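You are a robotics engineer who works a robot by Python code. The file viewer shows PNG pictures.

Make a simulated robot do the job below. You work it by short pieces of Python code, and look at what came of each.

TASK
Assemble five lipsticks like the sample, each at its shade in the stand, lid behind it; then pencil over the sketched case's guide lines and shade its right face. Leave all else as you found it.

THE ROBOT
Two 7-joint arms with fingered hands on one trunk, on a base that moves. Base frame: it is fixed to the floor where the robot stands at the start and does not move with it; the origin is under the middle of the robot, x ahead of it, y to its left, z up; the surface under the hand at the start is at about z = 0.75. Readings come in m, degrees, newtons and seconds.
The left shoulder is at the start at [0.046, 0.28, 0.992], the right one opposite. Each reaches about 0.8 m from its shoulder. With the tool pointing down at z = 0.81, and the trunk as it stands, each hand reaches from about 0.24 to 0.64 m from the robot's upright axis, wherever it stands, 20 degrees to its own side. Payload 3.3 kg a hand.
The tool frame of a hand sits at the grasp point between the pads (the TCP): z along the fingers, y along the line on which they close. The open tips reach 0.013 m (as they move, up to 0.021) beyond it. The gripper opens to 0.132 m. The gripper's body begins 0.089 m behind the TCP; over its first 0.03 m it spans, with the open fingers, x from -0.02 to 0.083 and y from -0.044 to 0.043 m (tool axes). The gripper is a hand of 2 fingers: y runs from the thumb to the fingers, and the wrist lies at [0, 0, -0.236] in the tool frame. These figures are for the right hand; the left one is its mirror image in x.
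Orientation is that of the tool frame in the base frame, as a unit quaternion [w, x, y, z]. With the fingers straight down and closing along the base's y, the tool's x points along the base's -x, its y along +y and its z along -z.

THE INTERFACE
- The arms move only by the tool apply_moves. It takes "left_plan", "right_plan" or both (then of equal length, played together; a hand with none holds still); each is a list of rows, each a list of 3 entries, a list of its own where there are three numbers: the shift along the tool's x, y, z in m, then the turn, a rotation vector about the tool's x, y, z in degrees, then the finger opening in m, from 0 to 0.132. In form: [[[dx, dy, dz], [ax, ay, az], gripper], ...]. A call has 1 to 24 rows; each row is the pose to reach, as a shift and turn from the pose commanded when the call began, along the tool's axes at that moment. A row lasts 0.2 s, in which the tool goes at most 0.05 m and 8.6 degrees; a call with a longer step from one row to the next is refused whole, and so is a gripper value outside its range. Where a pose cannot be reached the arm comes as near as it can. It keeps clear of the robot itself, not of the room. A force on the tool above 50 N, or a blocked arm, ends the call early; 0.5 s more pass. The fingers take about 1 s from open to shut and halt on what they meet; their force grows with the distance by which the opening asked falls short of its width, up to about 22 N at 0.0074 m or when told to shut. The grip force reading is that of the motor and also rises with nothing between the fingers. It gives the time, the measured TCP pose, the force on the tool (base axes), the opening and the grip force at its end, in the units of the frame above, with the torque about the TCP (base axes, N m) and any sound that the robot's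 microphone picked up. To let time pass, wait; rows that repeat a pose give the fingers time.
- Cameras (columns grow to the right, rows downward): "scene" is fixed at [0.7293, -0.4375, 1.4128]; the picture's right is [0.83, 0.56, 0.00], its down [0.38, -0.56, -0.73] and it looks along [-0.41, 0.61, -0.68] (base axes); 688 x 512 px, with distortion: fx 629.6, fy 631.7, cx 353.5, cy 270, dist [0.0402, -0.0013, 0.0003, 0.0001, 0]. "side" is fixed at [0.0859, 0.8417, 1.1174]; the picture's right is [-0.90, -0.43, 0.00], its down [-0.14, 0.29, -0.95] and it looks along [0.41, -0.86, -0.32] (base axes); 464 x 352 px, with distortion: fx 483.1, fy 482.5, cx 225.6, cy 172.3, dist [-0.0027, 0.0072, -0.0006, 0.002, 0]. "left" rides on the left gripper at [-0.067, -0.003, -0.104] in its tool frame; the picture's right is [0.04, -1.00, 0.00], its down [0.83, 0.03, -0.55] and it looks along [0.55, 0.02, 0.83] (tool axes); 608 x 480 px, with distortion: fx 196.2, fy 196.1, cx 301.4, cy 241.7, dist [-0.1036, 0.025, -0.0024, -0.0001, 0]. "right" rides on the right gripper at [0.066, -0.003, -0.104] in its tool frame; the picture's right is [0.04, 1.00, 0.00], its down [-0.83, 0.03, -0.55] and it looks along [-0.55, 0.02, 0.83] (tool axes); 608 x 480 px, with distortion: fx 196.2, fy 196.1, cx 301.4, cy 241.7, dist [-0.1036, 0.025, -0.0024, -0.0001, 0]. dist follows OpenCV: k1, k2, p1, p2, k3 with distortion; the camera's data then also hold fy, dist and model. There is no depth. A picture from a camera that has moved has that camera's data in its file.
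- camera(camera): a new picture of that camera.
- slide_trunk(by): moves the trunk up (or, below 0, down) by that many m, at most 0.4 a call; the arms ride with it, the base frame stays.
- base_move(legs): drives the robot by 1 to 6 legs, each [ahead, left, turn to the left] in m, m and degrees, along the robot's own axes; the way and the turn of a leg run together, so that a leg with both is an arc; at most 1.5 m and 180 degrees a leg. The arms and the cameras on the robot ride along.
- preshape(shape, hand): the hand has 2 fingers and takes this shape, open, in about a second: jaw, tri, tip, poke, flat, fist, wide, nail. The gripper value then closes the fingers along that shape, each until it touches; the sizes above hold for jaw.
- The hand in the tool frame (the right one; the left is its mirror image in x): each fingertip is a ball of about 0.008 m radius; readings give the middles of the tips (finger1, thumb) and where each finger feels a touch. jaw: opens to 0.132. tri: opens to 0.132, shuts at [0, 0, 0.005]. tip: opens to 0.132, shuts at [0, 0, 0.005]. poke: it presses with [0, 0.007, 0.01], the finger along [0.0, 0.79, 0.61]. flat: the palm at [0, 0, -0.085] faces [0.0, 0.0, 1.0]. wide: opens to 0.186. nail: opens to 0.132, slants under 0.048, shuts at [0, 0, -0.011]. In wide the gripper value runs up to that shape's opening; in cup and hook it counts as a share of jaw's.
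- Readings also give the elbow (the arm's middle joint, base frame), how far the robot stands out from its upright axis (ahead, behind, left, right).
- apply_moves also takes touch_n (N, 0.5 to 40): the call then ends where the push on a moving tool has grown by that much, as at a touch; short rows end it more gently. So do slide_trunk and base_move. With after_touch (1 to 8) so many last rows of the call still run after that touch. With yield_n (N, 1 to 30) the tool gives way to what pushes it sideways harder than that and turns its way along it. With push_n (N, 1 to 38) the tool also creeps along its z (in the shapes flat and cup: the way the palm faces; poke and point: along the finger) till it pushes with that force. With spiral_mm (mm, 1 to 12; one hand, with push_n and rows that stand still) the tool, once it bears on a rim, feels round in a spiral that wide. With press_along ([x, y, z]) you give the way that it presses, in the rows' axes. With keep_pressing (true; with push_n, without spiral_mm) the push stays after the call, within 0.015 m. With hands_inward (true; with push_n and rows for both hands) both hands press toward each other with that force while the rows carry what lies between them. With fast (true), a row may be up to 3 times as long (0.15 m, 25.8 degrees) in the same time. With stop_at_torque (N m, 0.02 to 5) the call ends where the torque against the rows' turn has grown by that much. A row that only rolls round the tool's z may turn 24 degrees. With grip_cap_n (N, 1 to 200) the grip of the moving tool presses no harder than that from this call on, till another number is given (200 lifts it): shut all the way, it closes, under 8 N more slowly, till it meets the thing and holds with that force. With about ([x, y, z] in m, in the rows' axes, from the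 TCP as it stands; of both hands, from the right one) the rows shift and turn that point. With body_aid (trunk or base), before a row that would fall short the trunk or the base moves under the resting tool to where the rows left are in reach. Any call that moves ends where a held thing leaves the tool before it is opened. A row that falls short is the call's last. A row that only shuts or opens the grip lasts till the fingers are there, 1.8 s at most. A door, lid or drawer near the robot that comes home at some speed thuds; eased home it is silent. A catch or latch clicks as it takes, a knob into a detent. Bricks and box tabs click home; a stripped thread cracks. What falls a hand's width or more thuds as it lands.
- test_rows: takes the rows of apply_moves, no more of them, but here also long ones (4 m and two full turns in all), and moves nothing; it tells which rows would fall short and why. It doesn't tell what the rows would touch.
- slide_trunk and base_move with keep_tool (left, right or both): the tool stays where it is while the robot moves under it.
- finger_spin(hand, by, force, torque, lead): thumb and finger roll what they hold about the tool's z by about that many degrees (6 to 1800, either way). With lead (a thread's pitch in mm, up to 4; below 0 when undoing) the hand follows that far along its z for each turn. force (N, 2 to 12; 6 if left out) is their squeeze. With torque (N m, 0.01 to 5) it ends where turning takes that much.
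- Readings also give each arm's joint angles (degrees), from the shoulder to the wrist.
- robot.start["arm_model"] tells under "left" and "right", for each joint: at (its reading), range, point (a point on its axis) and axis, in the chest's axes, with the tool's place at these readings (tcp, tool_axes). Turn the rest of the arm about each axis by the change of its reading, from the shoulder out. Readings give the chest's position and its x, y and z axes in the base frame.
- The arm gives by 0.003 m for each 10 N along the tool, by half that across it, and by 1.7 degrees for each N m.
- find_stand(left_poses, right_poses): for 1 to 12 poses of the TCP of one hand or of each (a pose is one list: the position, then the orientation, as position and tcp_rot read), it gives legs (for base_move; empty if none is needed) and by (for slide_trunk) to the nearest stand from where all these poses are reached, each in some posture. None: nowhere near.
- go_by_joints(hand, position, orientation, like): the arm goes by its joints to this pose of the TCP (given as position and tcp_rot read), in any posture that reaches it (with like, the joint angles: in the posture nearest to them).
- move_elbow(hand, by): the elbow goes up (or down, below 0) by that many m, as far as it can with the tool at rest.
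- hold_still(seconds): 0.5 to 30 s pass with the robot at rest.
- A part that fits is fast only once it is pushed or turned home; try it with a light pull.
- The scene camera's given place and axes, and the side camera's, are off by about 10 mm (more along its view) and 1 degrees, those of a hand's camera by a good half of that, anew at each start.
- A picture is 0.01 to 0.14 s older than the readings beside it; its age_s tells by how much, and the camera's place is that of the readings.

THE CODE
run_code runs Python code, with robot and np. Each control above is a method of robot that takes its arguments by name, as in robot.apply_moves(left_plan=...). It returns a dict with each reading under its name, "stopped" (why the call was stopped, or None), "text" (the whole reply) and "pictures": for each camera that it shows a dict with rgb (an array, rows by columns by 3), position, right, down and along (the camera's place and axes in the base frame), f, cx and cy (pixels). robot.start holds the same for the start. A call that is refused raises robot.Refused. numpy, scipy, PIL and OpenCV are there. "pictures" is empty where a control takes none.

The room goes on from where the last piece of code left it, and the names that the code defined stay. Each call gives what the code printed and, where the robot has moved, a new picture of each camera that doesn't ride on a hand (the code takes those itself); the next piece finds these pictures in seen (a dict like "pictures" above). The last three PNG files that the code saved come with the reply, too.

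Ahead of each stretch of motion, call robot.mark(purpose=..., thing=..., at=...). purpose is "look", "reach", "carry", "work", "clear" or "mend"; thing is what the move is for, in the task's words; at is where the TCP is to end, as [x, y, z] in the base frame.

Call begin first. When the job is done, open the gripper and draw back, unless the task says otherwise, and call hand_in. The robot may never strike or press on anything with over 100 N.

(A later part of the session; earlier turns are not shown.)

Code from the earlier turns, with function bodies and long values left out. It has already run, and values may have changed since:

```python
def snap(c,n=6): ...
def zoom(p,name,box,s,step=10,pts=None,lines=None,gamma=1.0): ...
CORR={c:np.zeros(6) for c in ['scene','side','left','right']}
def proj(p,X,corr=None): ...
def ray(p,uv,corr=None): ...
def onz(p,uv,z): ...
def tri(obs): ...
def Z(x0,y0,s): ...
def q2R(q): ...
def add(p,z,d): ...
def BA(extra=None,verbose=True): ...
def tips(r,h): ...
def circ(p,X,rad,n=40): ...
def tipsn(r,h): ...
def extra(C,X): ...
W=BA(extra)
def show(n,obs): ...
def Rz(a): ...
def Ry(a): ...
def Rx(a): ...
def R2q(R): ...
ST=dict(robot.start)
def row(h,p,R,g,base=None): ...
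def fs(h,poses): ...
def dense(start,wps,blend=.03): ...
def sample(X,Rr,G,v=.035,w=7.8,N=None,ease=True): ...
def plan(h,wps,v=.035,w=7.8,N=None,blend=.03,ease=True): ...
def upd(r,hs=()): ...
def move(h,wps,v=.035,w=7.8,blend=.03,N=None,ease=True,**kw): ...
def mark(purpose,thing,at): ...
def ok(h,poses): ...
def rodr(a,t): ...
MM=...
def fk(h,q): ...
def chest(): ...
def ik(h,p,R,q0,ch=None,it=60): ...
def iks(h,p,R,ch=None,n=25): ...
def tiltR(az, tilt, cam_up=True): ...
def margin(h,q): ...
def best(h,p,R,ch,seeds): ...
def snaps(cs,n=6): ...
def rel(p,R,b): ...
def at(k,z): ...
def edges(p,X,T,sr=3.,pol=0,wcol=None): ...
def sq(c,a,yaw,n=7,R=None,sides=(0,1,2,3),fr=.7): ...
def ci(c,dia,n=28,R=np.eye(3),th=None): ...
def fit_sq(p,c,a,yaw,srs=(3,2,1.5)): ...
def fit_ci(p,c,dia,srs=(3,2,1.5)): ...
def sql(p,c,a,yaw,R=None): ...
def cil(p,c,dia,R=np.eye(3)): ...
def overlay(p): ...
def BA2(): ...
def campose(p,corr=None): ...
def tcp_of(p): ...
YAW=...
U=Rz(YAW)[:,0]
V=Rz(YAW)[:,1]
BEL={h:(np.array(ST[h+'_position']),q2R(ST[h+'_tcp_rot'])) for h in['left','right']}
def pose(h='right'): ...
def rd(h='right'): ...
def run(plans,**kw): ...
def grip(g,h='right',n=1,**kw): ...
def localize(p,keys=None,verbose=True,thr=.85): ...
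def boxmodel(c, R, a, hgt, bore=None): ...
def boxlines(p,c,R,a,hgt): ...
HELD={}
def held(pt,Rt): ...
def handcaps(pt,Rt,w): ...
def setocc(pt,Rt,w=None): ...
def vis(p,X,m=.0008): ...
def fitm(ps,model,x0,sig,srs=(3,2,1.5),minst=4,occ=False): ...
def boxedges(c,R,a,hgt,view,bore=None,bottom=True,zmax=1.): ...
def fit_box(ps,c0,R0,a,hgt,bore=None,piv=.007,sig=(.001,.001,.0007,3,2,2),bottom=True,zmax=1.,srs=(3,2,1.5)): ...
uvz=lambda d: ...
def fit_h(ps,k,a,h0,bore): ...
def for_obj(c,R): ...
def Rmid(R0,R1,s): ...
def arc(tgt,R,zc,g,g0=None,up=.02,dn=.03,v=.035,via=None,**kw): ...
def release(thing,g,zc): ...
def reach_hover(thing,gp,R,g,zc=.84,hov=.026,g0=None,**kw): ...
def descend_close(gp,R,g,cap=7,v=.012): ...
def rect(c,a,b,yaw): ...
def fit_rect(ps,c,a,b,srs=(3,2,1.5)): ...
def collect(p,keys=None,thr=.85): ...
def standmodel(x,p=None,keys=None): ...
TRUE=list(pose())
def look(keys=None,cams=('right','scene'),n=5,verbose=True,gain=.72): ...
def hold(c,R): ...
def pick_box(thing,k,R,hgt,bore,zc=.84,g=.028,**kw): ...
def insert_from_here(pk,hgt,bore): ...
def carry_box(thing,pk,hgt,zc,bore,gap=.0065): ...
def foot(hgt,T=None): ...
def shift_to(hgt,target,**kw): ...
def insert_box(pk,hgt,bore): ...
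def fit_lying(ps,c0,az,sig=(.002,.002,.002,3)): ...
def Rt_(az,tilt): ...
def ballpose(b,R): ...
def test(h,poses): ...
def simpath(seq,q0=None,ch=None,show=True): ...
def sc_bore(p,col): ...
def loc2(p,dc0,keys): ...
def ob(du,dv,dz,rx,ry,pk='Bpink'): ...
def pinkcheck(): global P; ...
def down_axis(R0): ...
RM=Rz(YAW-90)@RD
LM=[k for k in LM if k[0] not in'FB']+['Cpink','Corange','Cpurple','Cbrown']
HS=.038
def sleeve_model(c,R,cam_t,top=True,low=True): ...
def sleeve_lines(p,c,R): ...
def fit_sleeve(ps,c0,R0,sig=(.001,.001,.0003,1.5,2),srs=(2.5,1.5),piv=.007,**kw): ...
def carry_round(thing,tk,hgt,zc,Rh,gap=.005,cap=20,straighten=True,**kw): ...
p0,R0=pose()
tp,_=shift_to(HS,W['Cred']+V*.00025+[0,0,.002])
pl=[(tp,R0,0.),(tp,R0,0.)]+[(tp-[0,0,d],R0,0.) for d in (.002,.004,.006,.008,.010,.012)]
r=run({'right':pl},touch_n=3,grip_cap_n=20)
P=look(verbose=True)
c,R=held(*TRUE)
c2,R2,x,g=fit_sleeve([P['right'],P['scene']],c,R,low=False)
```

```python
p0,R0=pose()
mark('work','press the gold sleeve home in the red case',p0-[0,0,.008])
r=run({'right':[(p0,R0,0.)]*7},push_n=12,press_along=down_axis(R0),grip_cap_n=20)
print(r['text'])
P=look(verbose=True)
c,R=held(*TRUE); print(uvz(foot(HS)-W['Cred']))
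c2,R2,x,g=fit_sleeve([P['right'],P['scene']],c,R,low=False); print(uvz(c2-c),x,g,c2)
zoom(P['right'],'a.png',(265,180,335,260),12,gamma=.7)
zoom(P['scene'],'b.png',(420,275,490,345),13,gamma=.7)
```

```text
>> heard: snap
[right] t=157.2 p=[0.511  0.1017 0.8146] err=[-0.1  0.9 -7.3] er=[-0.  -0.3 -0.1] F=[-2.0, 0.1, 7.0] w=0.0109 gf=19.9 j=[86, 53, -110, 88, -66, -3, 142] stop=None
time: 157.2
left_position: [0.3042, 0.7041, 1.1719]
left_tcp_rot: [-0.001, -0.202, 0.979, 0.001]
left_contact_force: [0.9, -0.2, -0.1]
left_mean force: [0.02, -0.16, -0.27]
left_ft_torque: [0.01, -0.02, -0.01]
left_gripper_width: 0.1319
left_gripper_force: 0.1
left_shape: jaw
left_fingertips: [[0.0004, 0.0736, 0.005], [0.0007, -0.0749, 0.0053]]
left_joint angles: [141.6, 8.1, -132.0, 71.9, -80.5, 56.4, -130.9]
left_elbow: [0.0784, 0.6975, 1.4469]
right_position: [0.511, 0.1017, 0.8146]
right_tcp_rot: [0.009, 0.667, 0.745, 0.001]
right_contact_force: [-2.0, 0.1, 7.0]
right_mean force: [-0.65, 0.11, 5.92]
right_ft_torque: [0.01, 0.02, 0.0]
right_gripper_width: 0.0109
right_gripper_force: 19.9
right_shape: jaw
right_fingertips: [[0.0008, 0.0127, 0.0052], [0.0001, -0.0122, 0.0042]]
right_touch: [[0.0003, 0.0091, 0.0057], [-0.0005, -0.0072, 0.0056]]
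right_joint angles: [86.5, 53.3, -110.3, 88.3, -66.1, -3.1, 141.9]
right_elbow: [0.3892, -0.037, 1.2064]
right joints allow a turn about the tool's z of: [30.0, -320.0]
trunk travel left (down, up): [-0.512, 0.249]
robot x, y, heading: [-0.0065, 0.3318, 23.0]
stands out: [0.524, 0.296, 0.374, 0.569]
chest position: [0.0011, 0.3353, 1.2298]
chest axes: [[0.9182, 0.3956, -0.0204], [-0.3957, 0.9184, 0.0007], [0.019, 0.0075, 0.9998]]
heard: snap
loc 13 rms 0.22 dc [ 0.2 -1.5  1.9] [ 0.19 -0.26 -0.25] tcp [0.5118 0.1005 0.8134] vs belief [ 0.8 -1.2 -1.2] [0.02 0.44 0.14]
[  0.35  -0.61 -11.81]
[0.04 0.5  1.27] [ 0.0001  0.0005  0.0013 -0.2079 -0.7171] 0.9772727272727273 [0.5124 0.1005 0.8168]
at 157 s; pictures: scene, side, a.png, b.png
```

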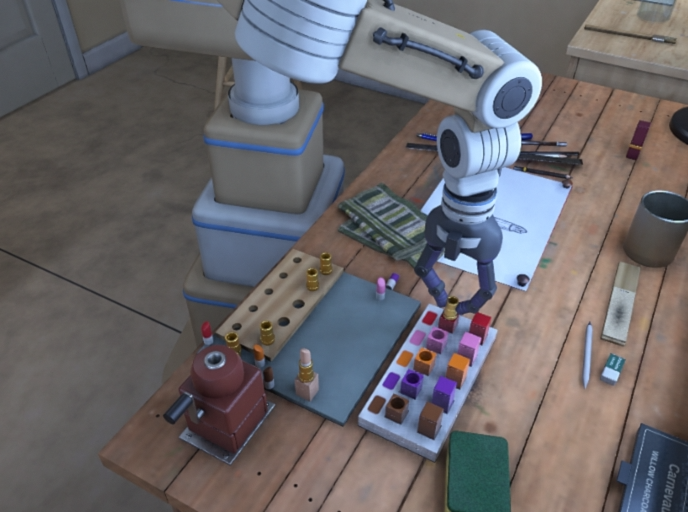

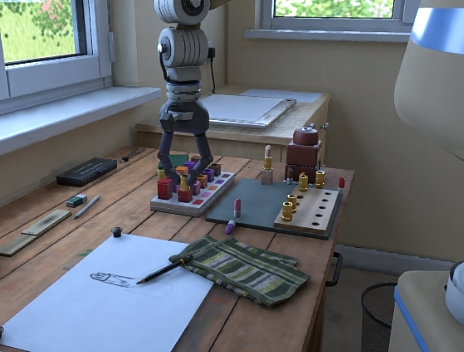

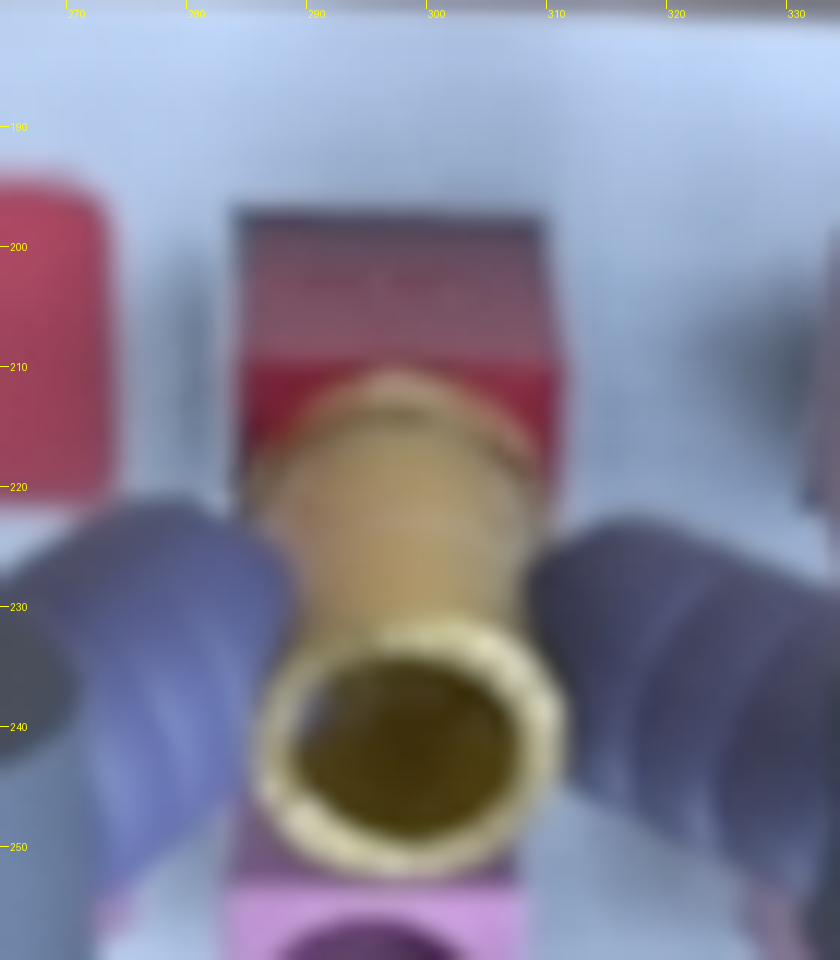

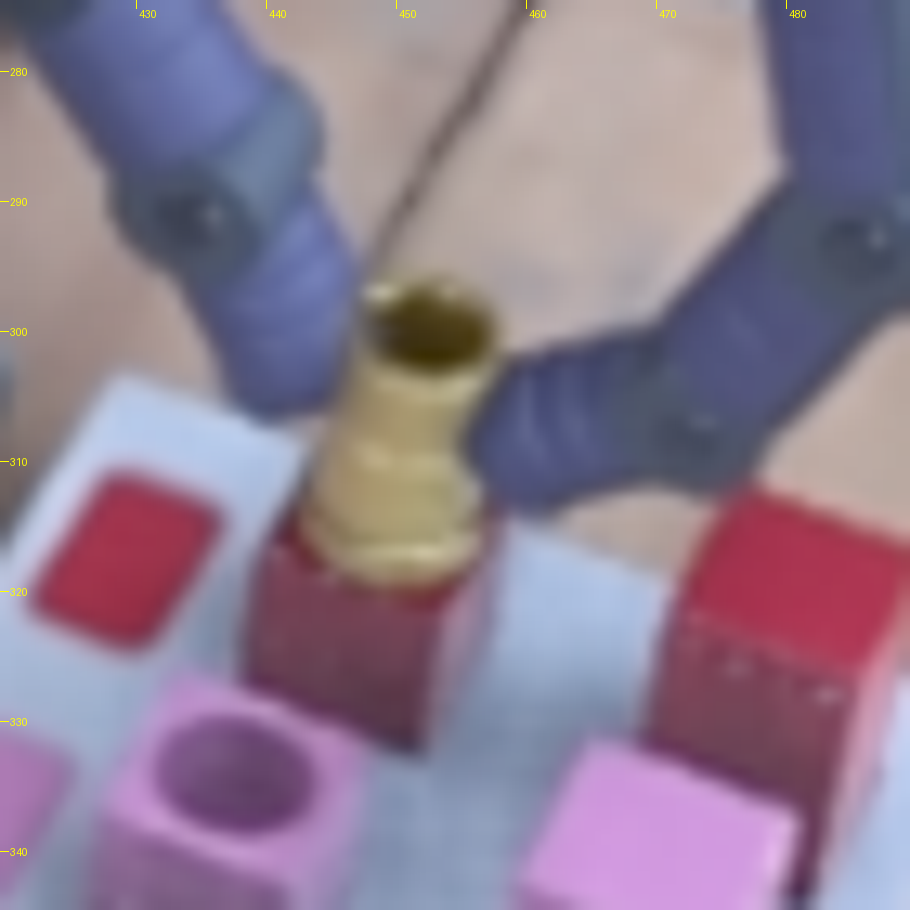

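```python
P2=snaps(('side','scene'),10)
zoom(P2['side'],'a.png',(160,155,210,210),16,gamma=.7,lines=[cil(P2['side'],at('Cred',.8156),.016),sql(P2['side'],W['Cred'],.021,YAW)])
zoom(P2['side'],'b.png',(245,135,295,190),16,gamma=.7)
zoom(P2['scene'],'c.png',(275,340,345,410),13,gamma=.7)
```

```text
at 157 s; pictures: a.png, b.png, c.png
```

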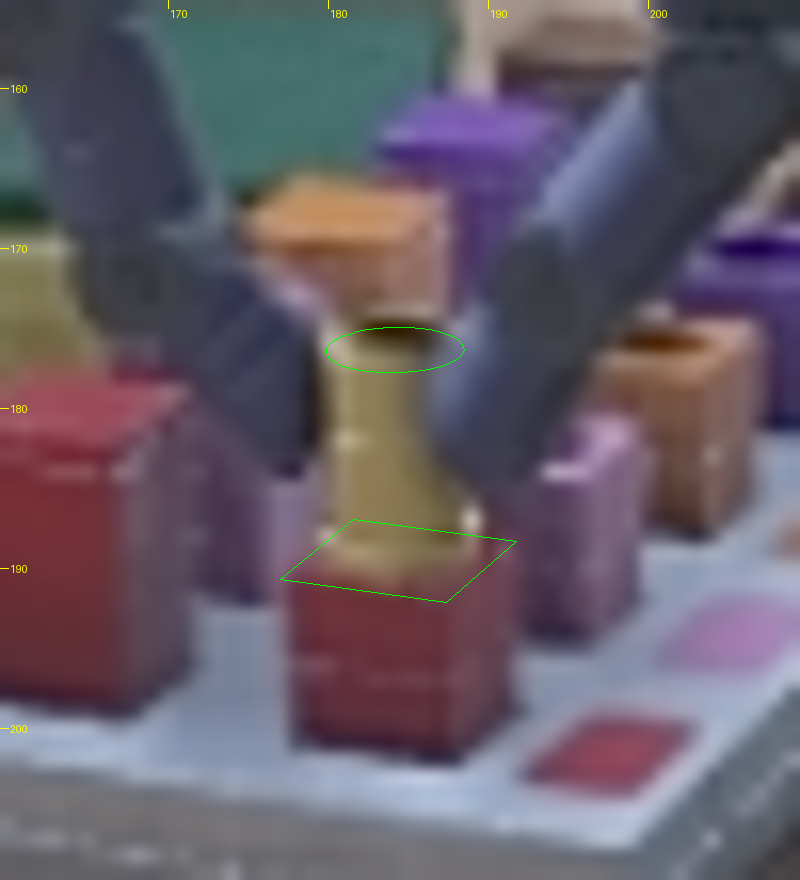

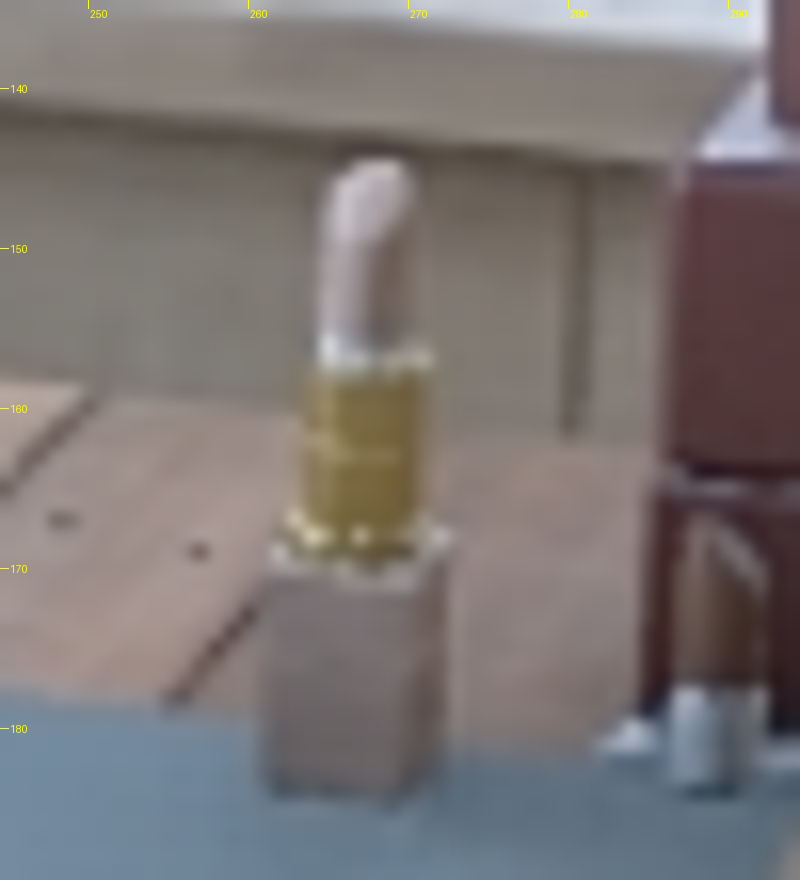

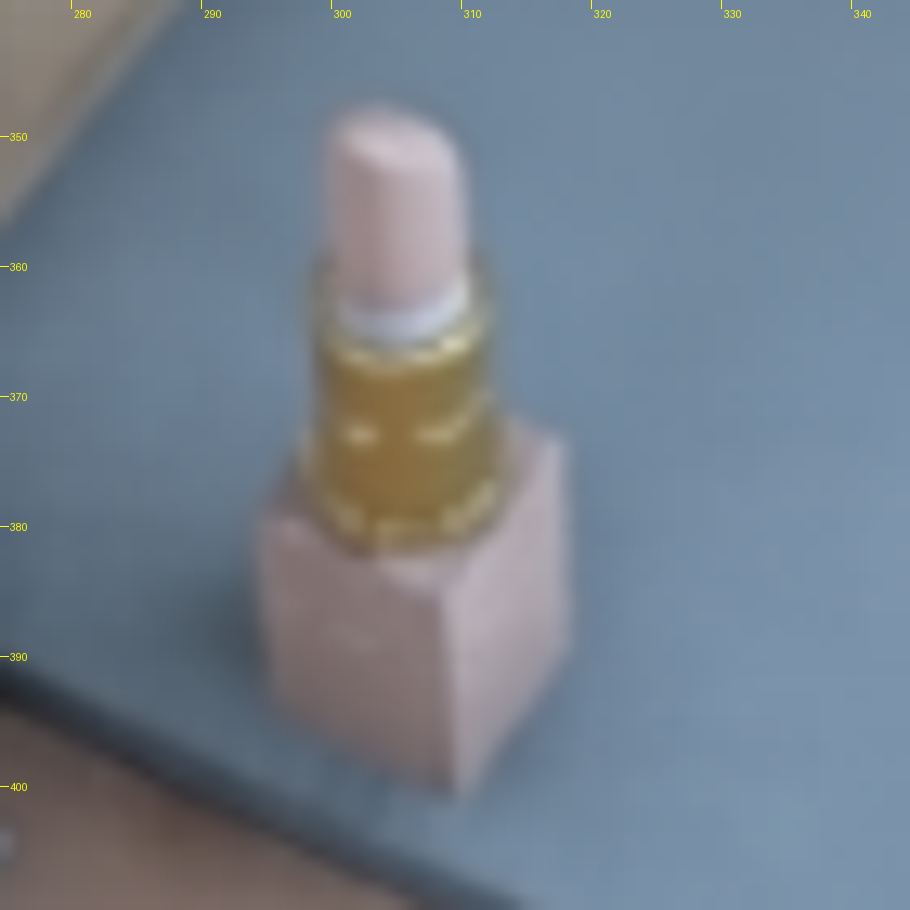

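```python
p0,R0=rd(); BEL['right']=(p0,R0)
r=run({'right':[(p0,R0,0.)]*5},push_n=13,press_along=down_axis(R0),grip_cap_n=20)
print(r['right_mean force'],r['right_touch'])
P=look(verbose=True)
c,R=held(*TRUE); print(uvz(foot(HS)-W['Cred']))
c2,R2,x,g=fit_sleeve([P['right'],P['scene']],c+[0,0,.001],R,low=False); print(uvz(c2-c),x,g,c2)
zoom(P['right'],'a.png',(265,180,335,260),12,gamma=.7)
zoom(P['scene'],'b.png',(420,275,490,345),13,gamma=.7)
```

```text
[right] t=158.3 p=[0.5113 0.1018 0.8143] err=[ 0.3  0.1 -0.3] er=[0. 0. 0.] F=[-1.8, -1.4, 12.3] w=0.0107 gf=19.9 j=[86, 53, -110, 88, -66, -3, 142] stop=None
[-2.13, -0.88, 11.02] [[0.0005, 0.0091, 0.0055], [0.0005, -0.0077, 0.0064]]
loc 14 rms 0.23 dc [ 0.4 -1.9  0.2] [ 0.15 -0.13 -0.19] tcp [0.5115 0.1009 0.8129] vs belief [ 0.2 -0.9 -1.4] [-0.05  0.33  0.18]
[  0.15  -0.29 -12.32]
[-0.11  0.28  1.54] [ 0.      0.0003  0.0005 -0.241  -1.2148] 1.0 [0.5119 0.1006 0.8166]
at 158 s; pictures: scene, side, a.png, b.png
```

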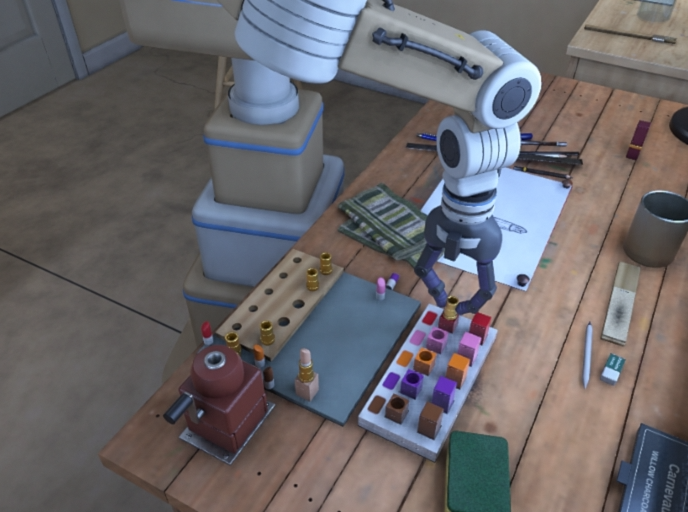

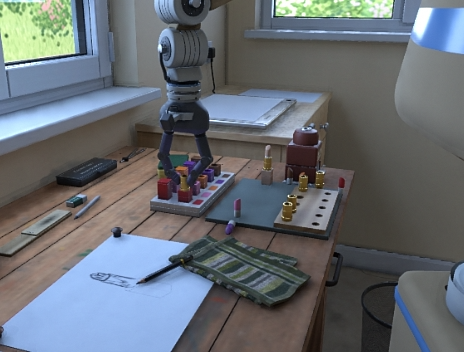

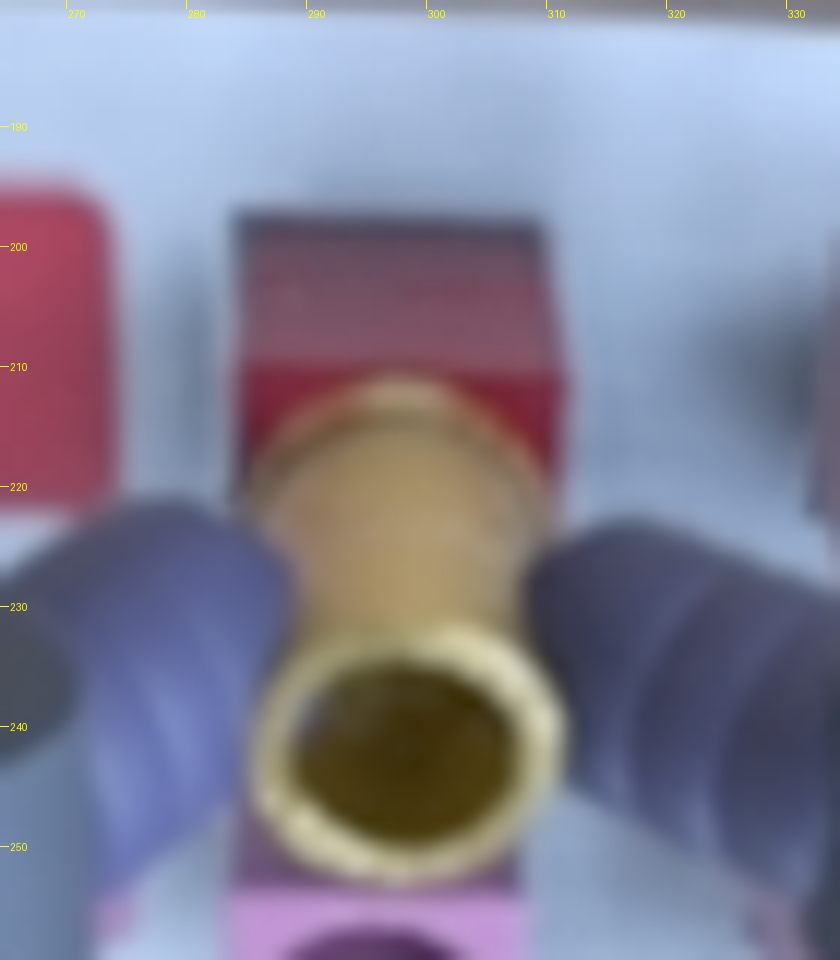

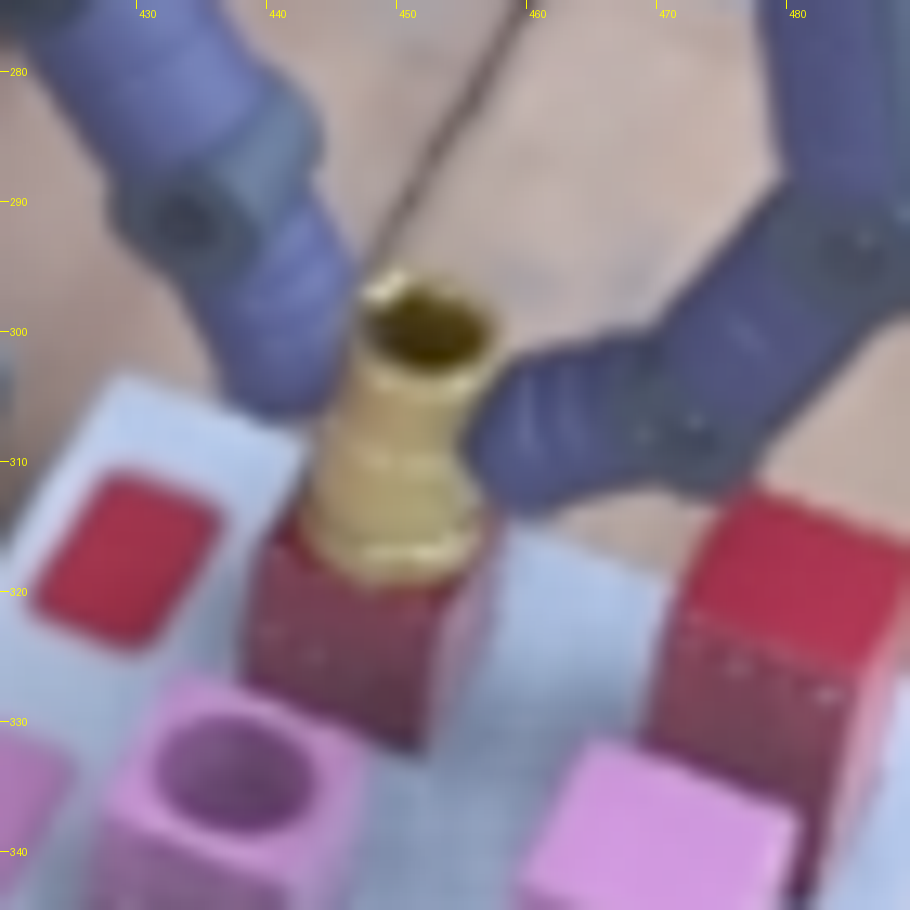

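```python
ZT=0.8162
W['Tred']=np.r_[0.5115,0.1006,ZT]
P2=snaps(('scene',),10); ps=P2['scene']
for k in ('s0','s1','s4','sT'):
    c,a,g=fit_ci(ps,W[k],.012,(2,1.5)); print(k,uvz(c-W[k]),a,g)
zoom(ps,'a.png',(190,240,410,400),5,lines=[cil(ps,W[k],.012) for k in ('s0','s1','s4','sT')])
p0,R0=pose()
for dy in (0,-10,-20,10,20):
    Rg=Rz(dy)@RM
    gp=W['s0']-[0,0,.003]
    print(dy,test('right',[(np.r_[p0[:2],.845],R0),(np.r_[gp[:2],.835],Rg),(gp,Rg),(np.r_[gp[:2],.85],Rg),(at('Cpink',.85),RM)]))
    print('   ',ik('right',gp,Rg,ST['right_joint angles'])[0].round())
print(MM['right']['rg'])
```

```text
s0 [ 0.41 -0.48  0.  ] 0.011076448576454267 1.0
s1 [ 0.02 -1.06  0.  ] 0.011459783162594054 1.0
s4 [-0.3  -0.42  0.  ] 0.011771912848489266 0.9285714285714286
sT [-0.31  0.34  0.  ] 0.011859457025530765 1.0
0 right hand would fall short: row 2, 4 (row 2: joint 5, 7 at its end (1 is at the shoulder); short by 0.026 m and 0.0 degrees; another posture of the arm reaches the last pose; with body_aid the robot looks for a place from which the rows are in reach)
    [  76.   64. -115.  133.  -64.  -30.  170.]
-10 right hand would fall short: row 2, 3, 4, 5 (row 2: joint 5, 7 at its end (1 is at the shoulder); short by 0.06 m and 4.0 degrees; another posture of the arm reaches the last pose; with body_aid the robot looks for a place from which the rows are in reach)
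    [ 30.  65. -56. 131. -84. -31. 172.]
-20 right hand would fall short: row 2, 3, 4, 5 (row 2: joint 5, 7 at its end (1 is at the shoulder); short by 0.084 m and 8.0 degrees; another posture of the arm reaches the last pose; with body_aid the robot looks for a place from which the rows are in reach)
    [ 13.  65. -36. 129. -84. -31. 172.]
10 every row is in reach
    [  76.   64. -115.  133.  -64.  -30.  160.]
20 every row is in reach
    [  77.   63. -116.  133.  -63.  -30.  150.]
[[ -66.  170.]
 [ -23.  147.]
 [-147.  147.]
 [   2.  144.]
 [ -84.   84.]
 [-115.  115.]
 [-172.  172.]]
at 158 s; pictures: scene, side, a.png
```

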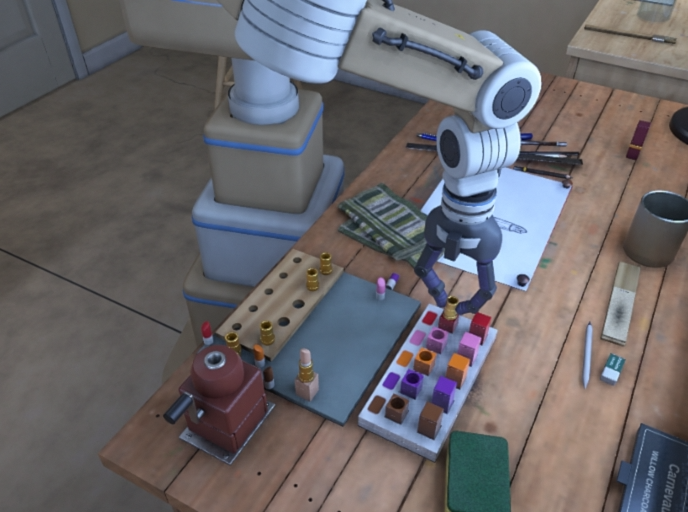

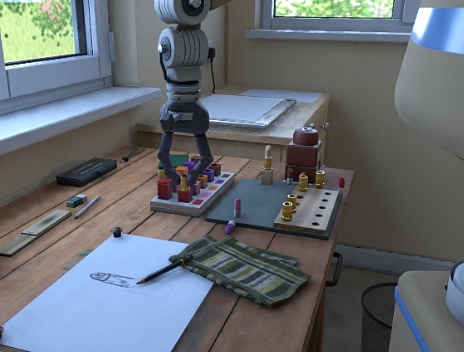

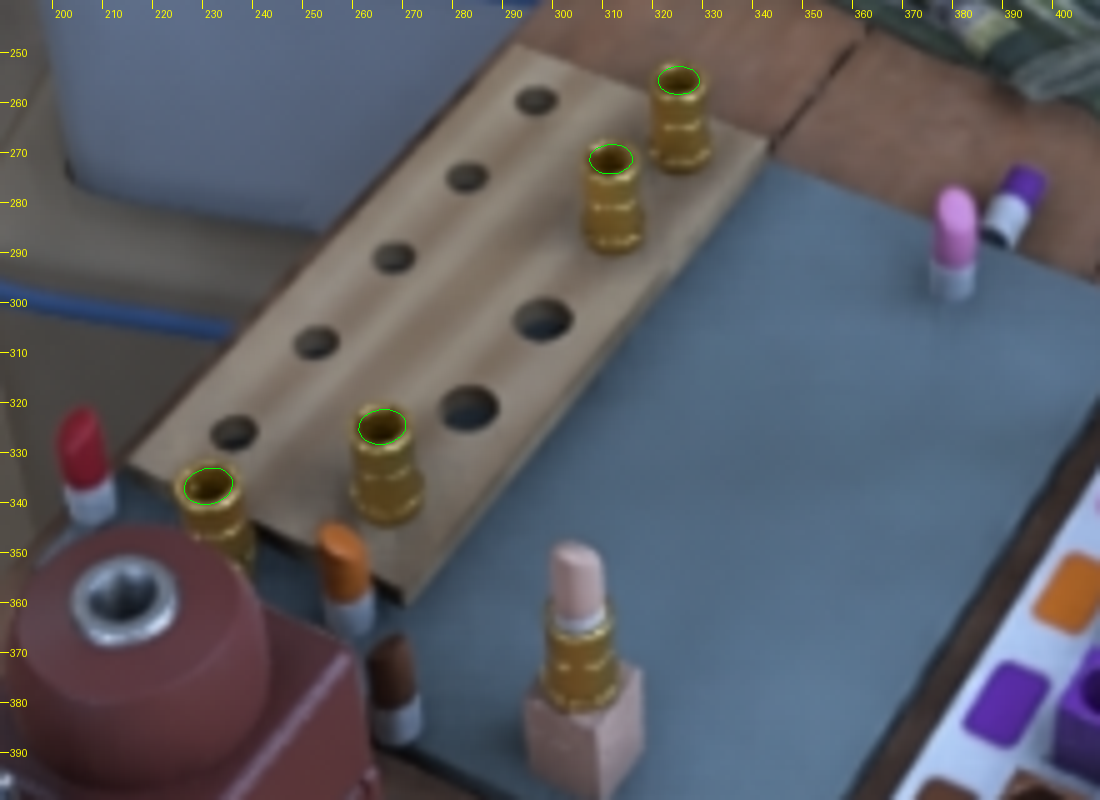

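```python
release('gold sleeve in the red case',.022,.84)
Rg=Rz(15)@RM; gp=W['s0']-[0,0,.003]
reach_hover('gold sleeve',gp,Rg,.026,zc=.842,hov=.024,g0=.022)
P=look()
c,a,g=fit_ci(P['right'],W['s0'],.012,(3,2,1.5)); print(uvz(c-W['s0']),a,g)
zoom(P['right'],'a.png',(200,130,400,300),5,lines=[cil(P['right'],W[k],.012) for k in ('s0','s1','s4','sT')])
zoom(P['scene'],'b.png',(420,275,490,345),13,gamma=.7,lines=[cil(P['scene'],W['Tred'],.012)])
```

```text
[right] t=160.5 p=[0.5104 0.1    0.8153] err=[-1.1 -1.1  2. ] er=[ 0.  -0.1 -0.1] F=[0.2, 0.1, 0.3] w=0.0209 gf=0.0 j=[86, 54, -110, 88, -66, -3, 142] stop=None
[right] t=162.7 p=[0.3102 0.0933 0.8127] err=[-2.3  0.9 -4. ] er=[-0.2 -0.5  0. ] F=[0.7, 0.5, 0.5] w=0.0252 gf=0.1 j=[77, 64, -113, 137, -69, -30, 160] stop=None
loc 4 rms 0.04 dc [-0.1  0.1 -0.1] [ 0.    0.01 -0.01] tcp [0.3114 0.0921 0.8104] vs belief [ 1.2 -1.2 -2.3] [ 0.03 -0.03 -0.03]
[0.34 0.03 0.  ] 0.01229688321715083 1.0
at 163 s; pictures: scene, side, a.png, b.png
```

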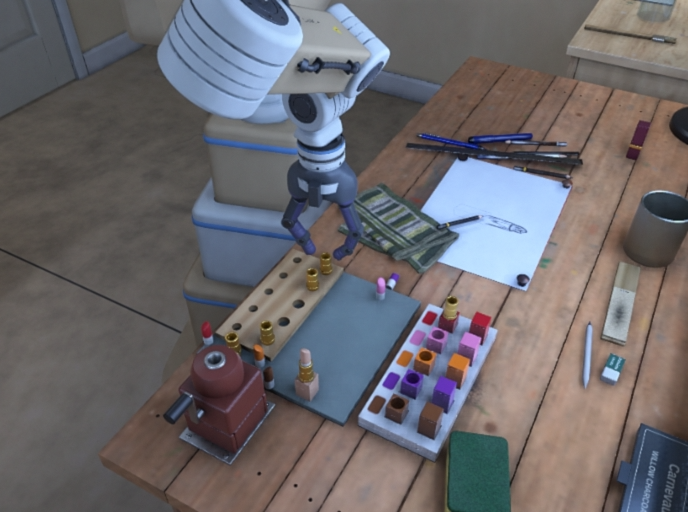

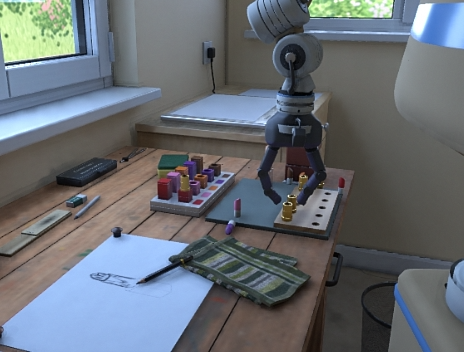

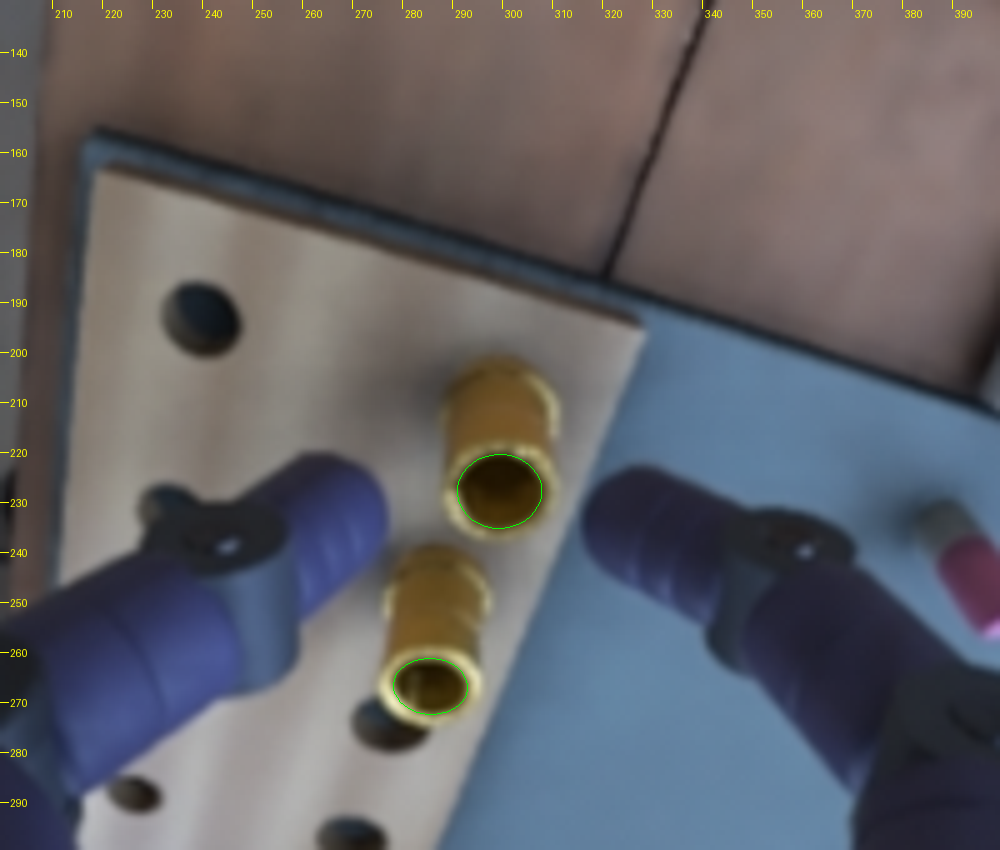

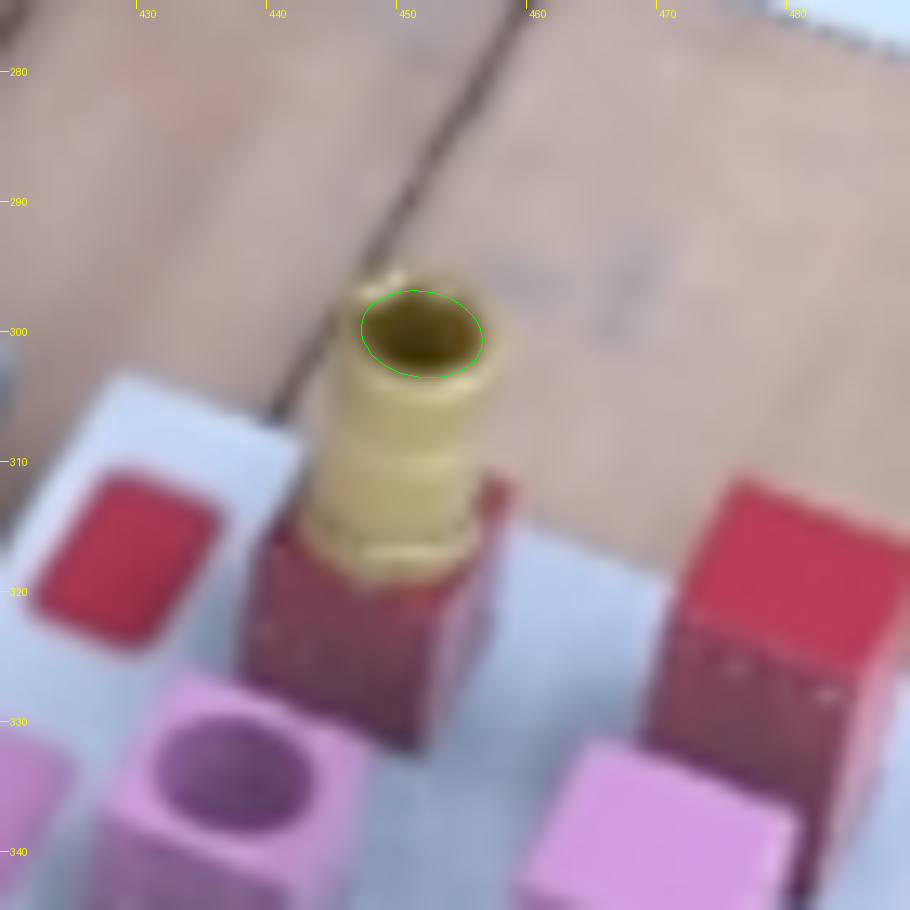

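```python
gp=np.r_[(W['s0'][:2]+c[:2])/2,W['s0'][2]-.003]
descend_close(gp,Rg,.026,cap=7)
P=look(gain=.6)
c2,R2,x,g=fit_sleeve([P['right'],P['scene']],W['s0'],np.eye(3),low=False); print(uvz(c2-W['s0']),x,g)
hold(c2,np.eye(3)); print(HELD['c']*1000, ST['right_touch'])
zoom(P['right'],'a.png',(250,180,350,280),9,lines=sleeve_lines(P['right'],c2,np.eye(3)),gamma=.7)
```

```text
[right] t=164.7 p=[0.313  0.0932 0.7918] err=[ 0.3  0.8 -0.9] er=[ 0.3 -0.  -0.2] F=[-0.1, -0.5, 0.3] w=0.0117 gf=7.2 j=[73, 65, -113, 133, -64, -31, 154] stop=None
loc 4 rms 0.24 dc [ 0.5 -0.4 -0.1] [-0.02 -0.15 -0.02] tcp [0.3136 0.0916 0.7918] vs belief [ 0.9 -0.8 -1. ] [ 0.17  0.1  -0.01]
[-0.52 -0.33  0.02] [-0.0001 -0.0004  0.      0.0381 -2.7214] 1.0
[ 0.9512 -1.3055 -3.9813] [[0.0007, 0.0083, 0.0057], [-0.0001, -0.0083, 0.0062]]
at 165 s; pictures: scene, side, a.png
```

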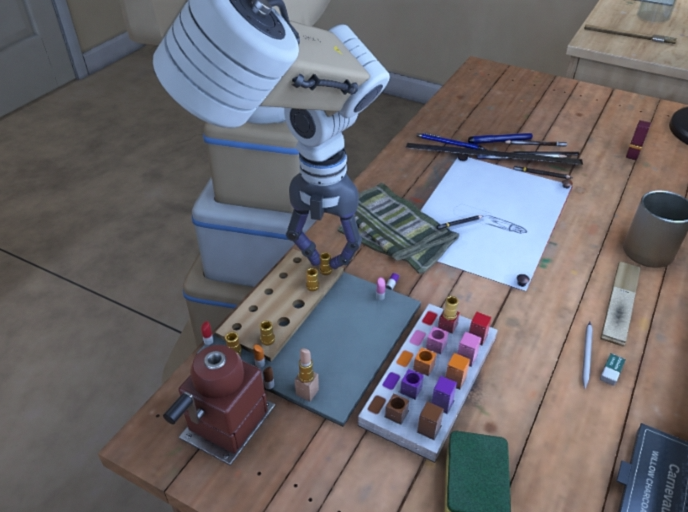

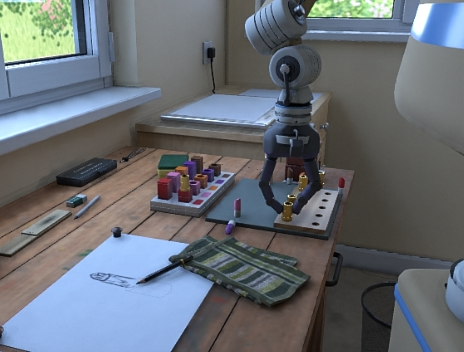

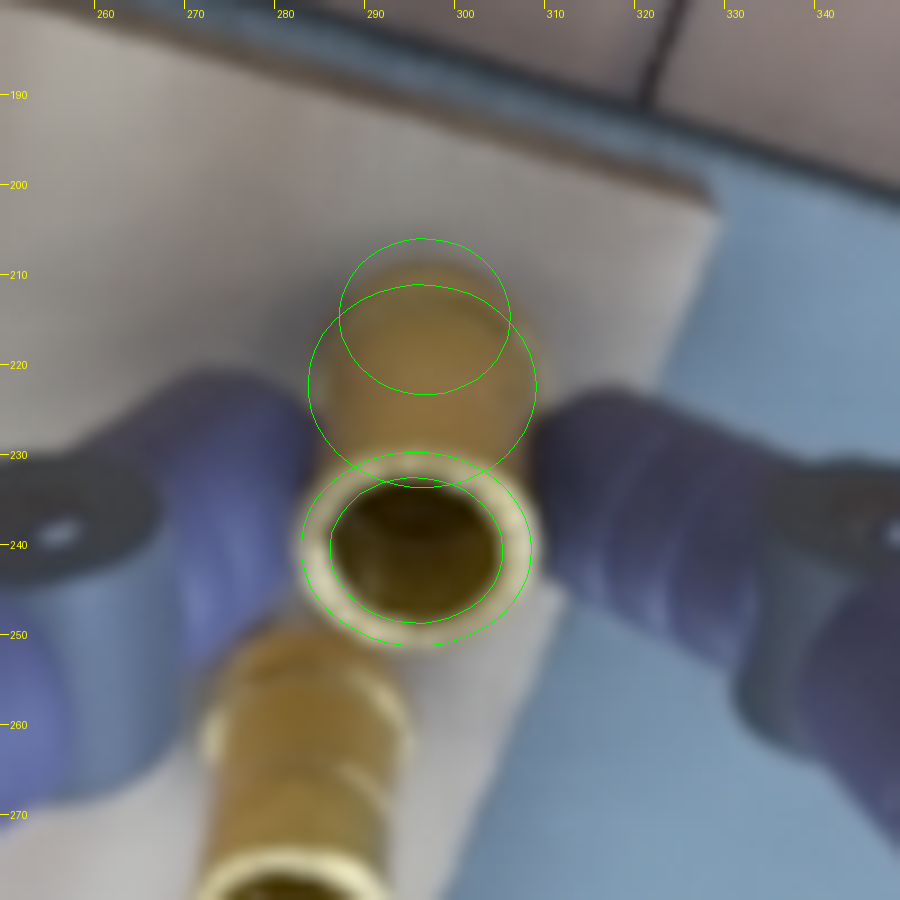

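```python
def carry_sleeve(col,Rh,zc=.846,gap=.006):
    hR=Rh
    hp=W['C'+col]+[0,0,gap]-hR@(HELD['c']-HELD['R'][:,2]*HS)
    mark('carry','gold sleeve',hp-[0,0,gap+.011])
    p0,R0=pose()
    w=[(p0+[0,0,.014],R0,0.,.004),(np.r_[p0[:2],zc],R0,0.,.025),(np.r_[hp[:2],zc],hR,0.,.025),(hp,hR,0.)]
    return move('right',w,grip_cap_n=20)
def check_sleeve(col,gain=.72):
    P=look([k for k in LM if k!='C'+col],gain=gain)
    c,R=held(*TRUE)
    c2,R2,x,g=fit_sleeve([P['right'],P['scene']],c,R); print('fit',(x[:3]*1000).round(2),x[3:].round(2),g)
    hold(c2,R2); print('foot-bore',uvz(foot(HS)-W['C'+col]),'axis',uvz(R2[:,2]))
    L=lambda p:sleeve_lines(p,c2,R2)+[cil(p,W['C'+col],.016),sql(p,W['C'+col],.021,YAW)]
    zoom(P['right'],'a.png',(262,180,332,260),12,lines=L(P['right']),gamma=.7)
    u,v=proj(P['scene'],W['C'+col])[0].round().astype(int)
    zoom(P['scene'],'b.png',(u-30,v-42,u+35,v+23),13,lines=L(P['scene']),gamma=.7)
    return P
carry_sleeve('pink',Rg)
P=check_sleeve('pink')
```

```text
[right] t=167.1 p=[0.518  0.0599 0.8299] err=[ 1.1 -0.5  0.5] er=[0.2 0.3 0. ] F=[0.3, -0.3, 0.5] w=0.0111 gf=20.2 j=[88, 59, -110, 86, -68, 0, 119] stop=None
loc 9 rms 0.22 dc [ 1.2 -0.  -0.1] [ 0.22 -0.11 -0.11] tcp [0.5189 0.0593 0.8291] vs belief [ 2.  -1.1 -0.3] [ 0.31  0.45 -0.01]
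fit [ 0.49  0.46 -0.87] [0.76 0.59] 0.9795918367346939
foot-bore [ 1.91 -0.21  4.86] axis [ 14.45 -17.47 999.74]
at 167 s; pictures: scene, side, a.png, b.png
```

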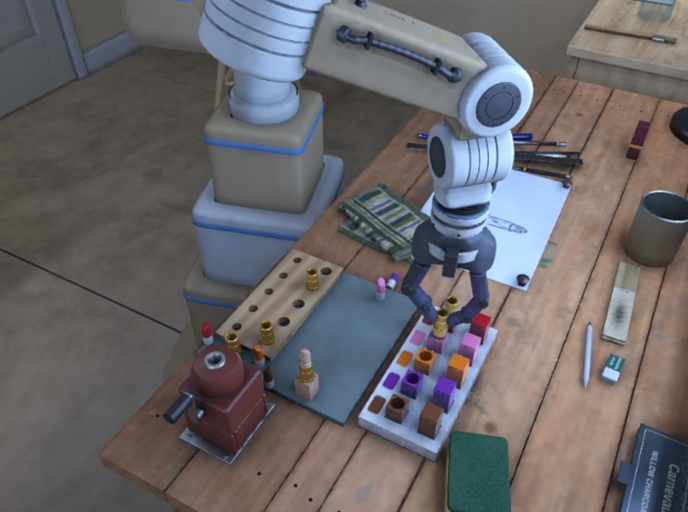

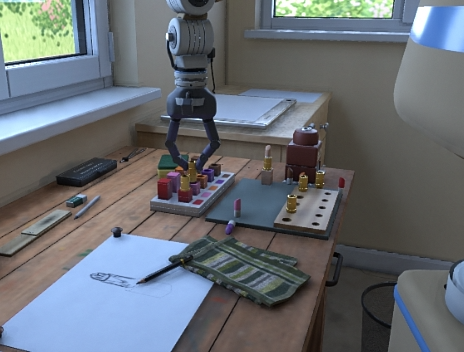

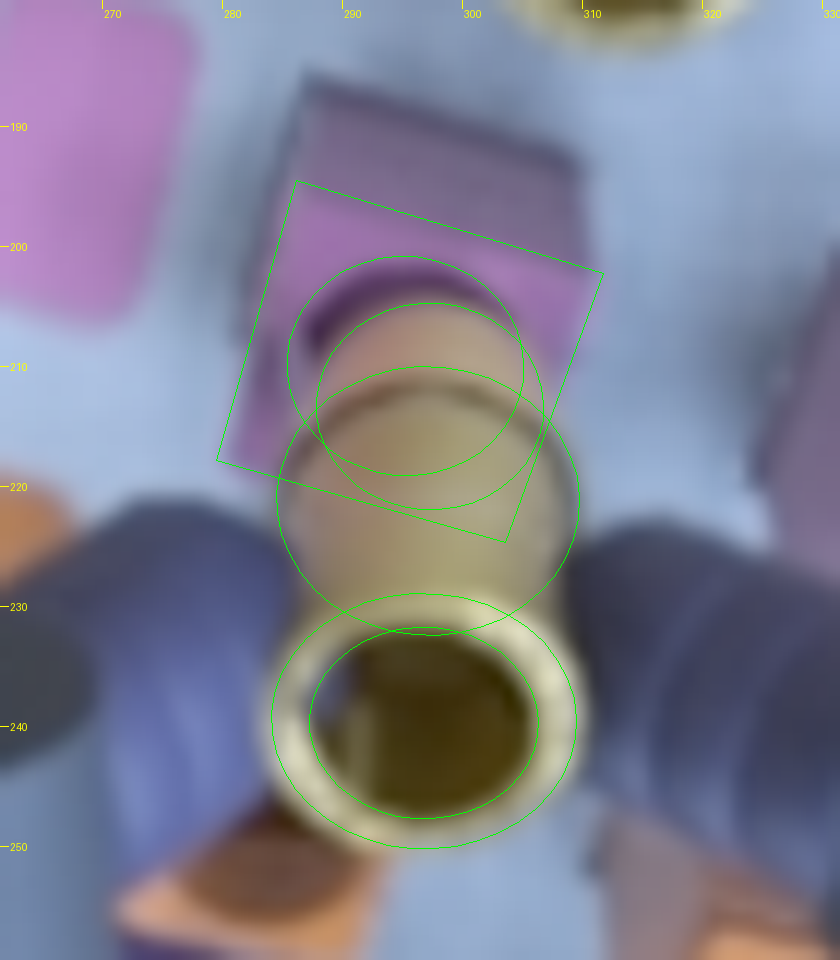

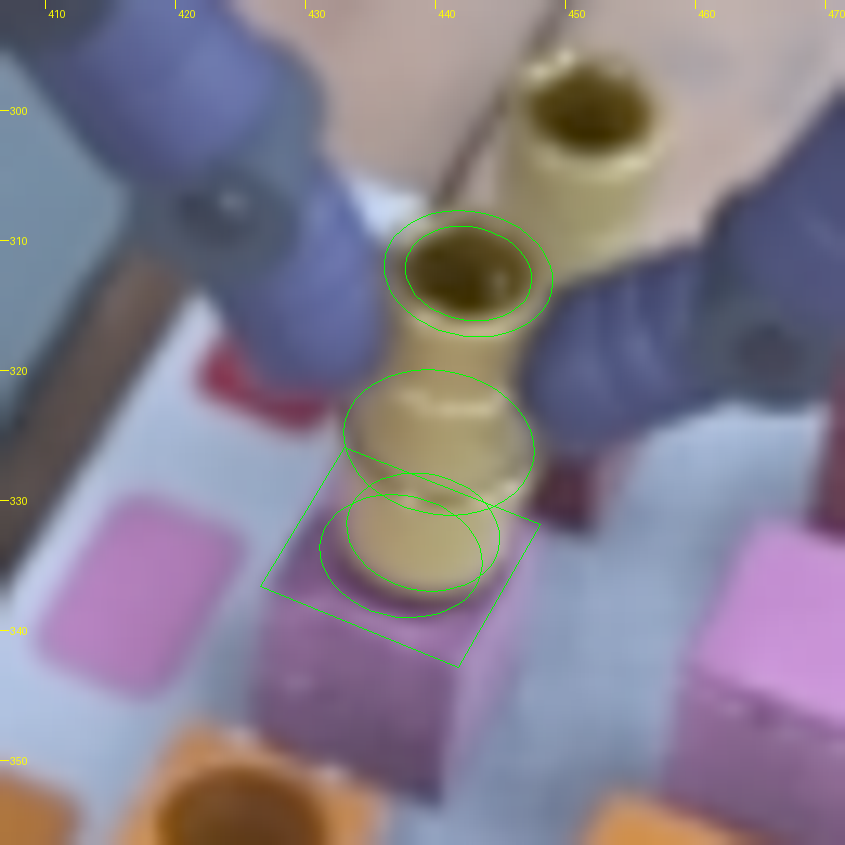

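```python
def enter(col,hgt,key,adj=np.zeros(3),depth=.010,tn=3,cap=20,ztop=None):
    p0,R0=pose()
    tp,_=shift_to(hgt,W[key+col]+adj+[0,0,.002])
    print('shift',uvz(tp-p0))
    pl=[(tp,R0,0.),(tp,R0,0.)]+[(tp-[0,0,d],R0,0.) for d in np.arange(.002,depth+.0021,.002)]
    r=run({'right':pl},touch_n=tn,grip_cap_n=cap)
    return r
def state_sleeve(col):
    P=look([k for k in LM if k!='C'+col])
    c,R=held(*TRUE); c2,R2,x,g=fit_sleeve([P['right'],P['scene']],c,R,low=False)
    print('foot-bore (held)',uvz(foot(HS)-W['C'+col]),'top fit',c2,uvz(c2-W['C'+col]),g)
    zoom(P['right'],'a.png',(262,180,332,260),9,gamma=.7)
    u,v=proj(P['scene'],W['C'+col])[0].round().astype(int)
    zoom(P['scene'],'b.png',(u-30,v-42,u+35,v+23),10,gamma=.7)
    return P
r=enter('pink',HS,'C',adj=U*.0002)
P=state_sleeve('pink')
```

```text
shift [-1.25 -0.09 -2.93]
[right] t=168.9 p=[0.5147 0.0587 0.8204] err=[-2.4 -0.7  6.1] er=[-0. -0.  0.] F=[0.0, -0.9, 0.3] w=0.0111 gf=19.6 j=[87, 59, -110, 86, -67, 0, 119] stop=stopped in row 7 (right hand): the force on the tool changed by as much as was asked; the commanded pose now lies on the row's line, as far along as the tool got
loc 10 rms 0.24 dc [1.8 0.1 0.6] [ 0.22 -0.11 -0.23] tcp [0.5166 0.0596 0.8202] vs belief [ 1.9  0.9 -0.2] [ 0.1   0.25 -0.  ]
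foot-bore (held) [-0.42  0.32 -4.1 ] top fit [0.5154 0.0605 0.8234] [ 0.03 -0.14 34.02] 1.0
at 169 s; pictures: scene, side, a.png, b.png
```

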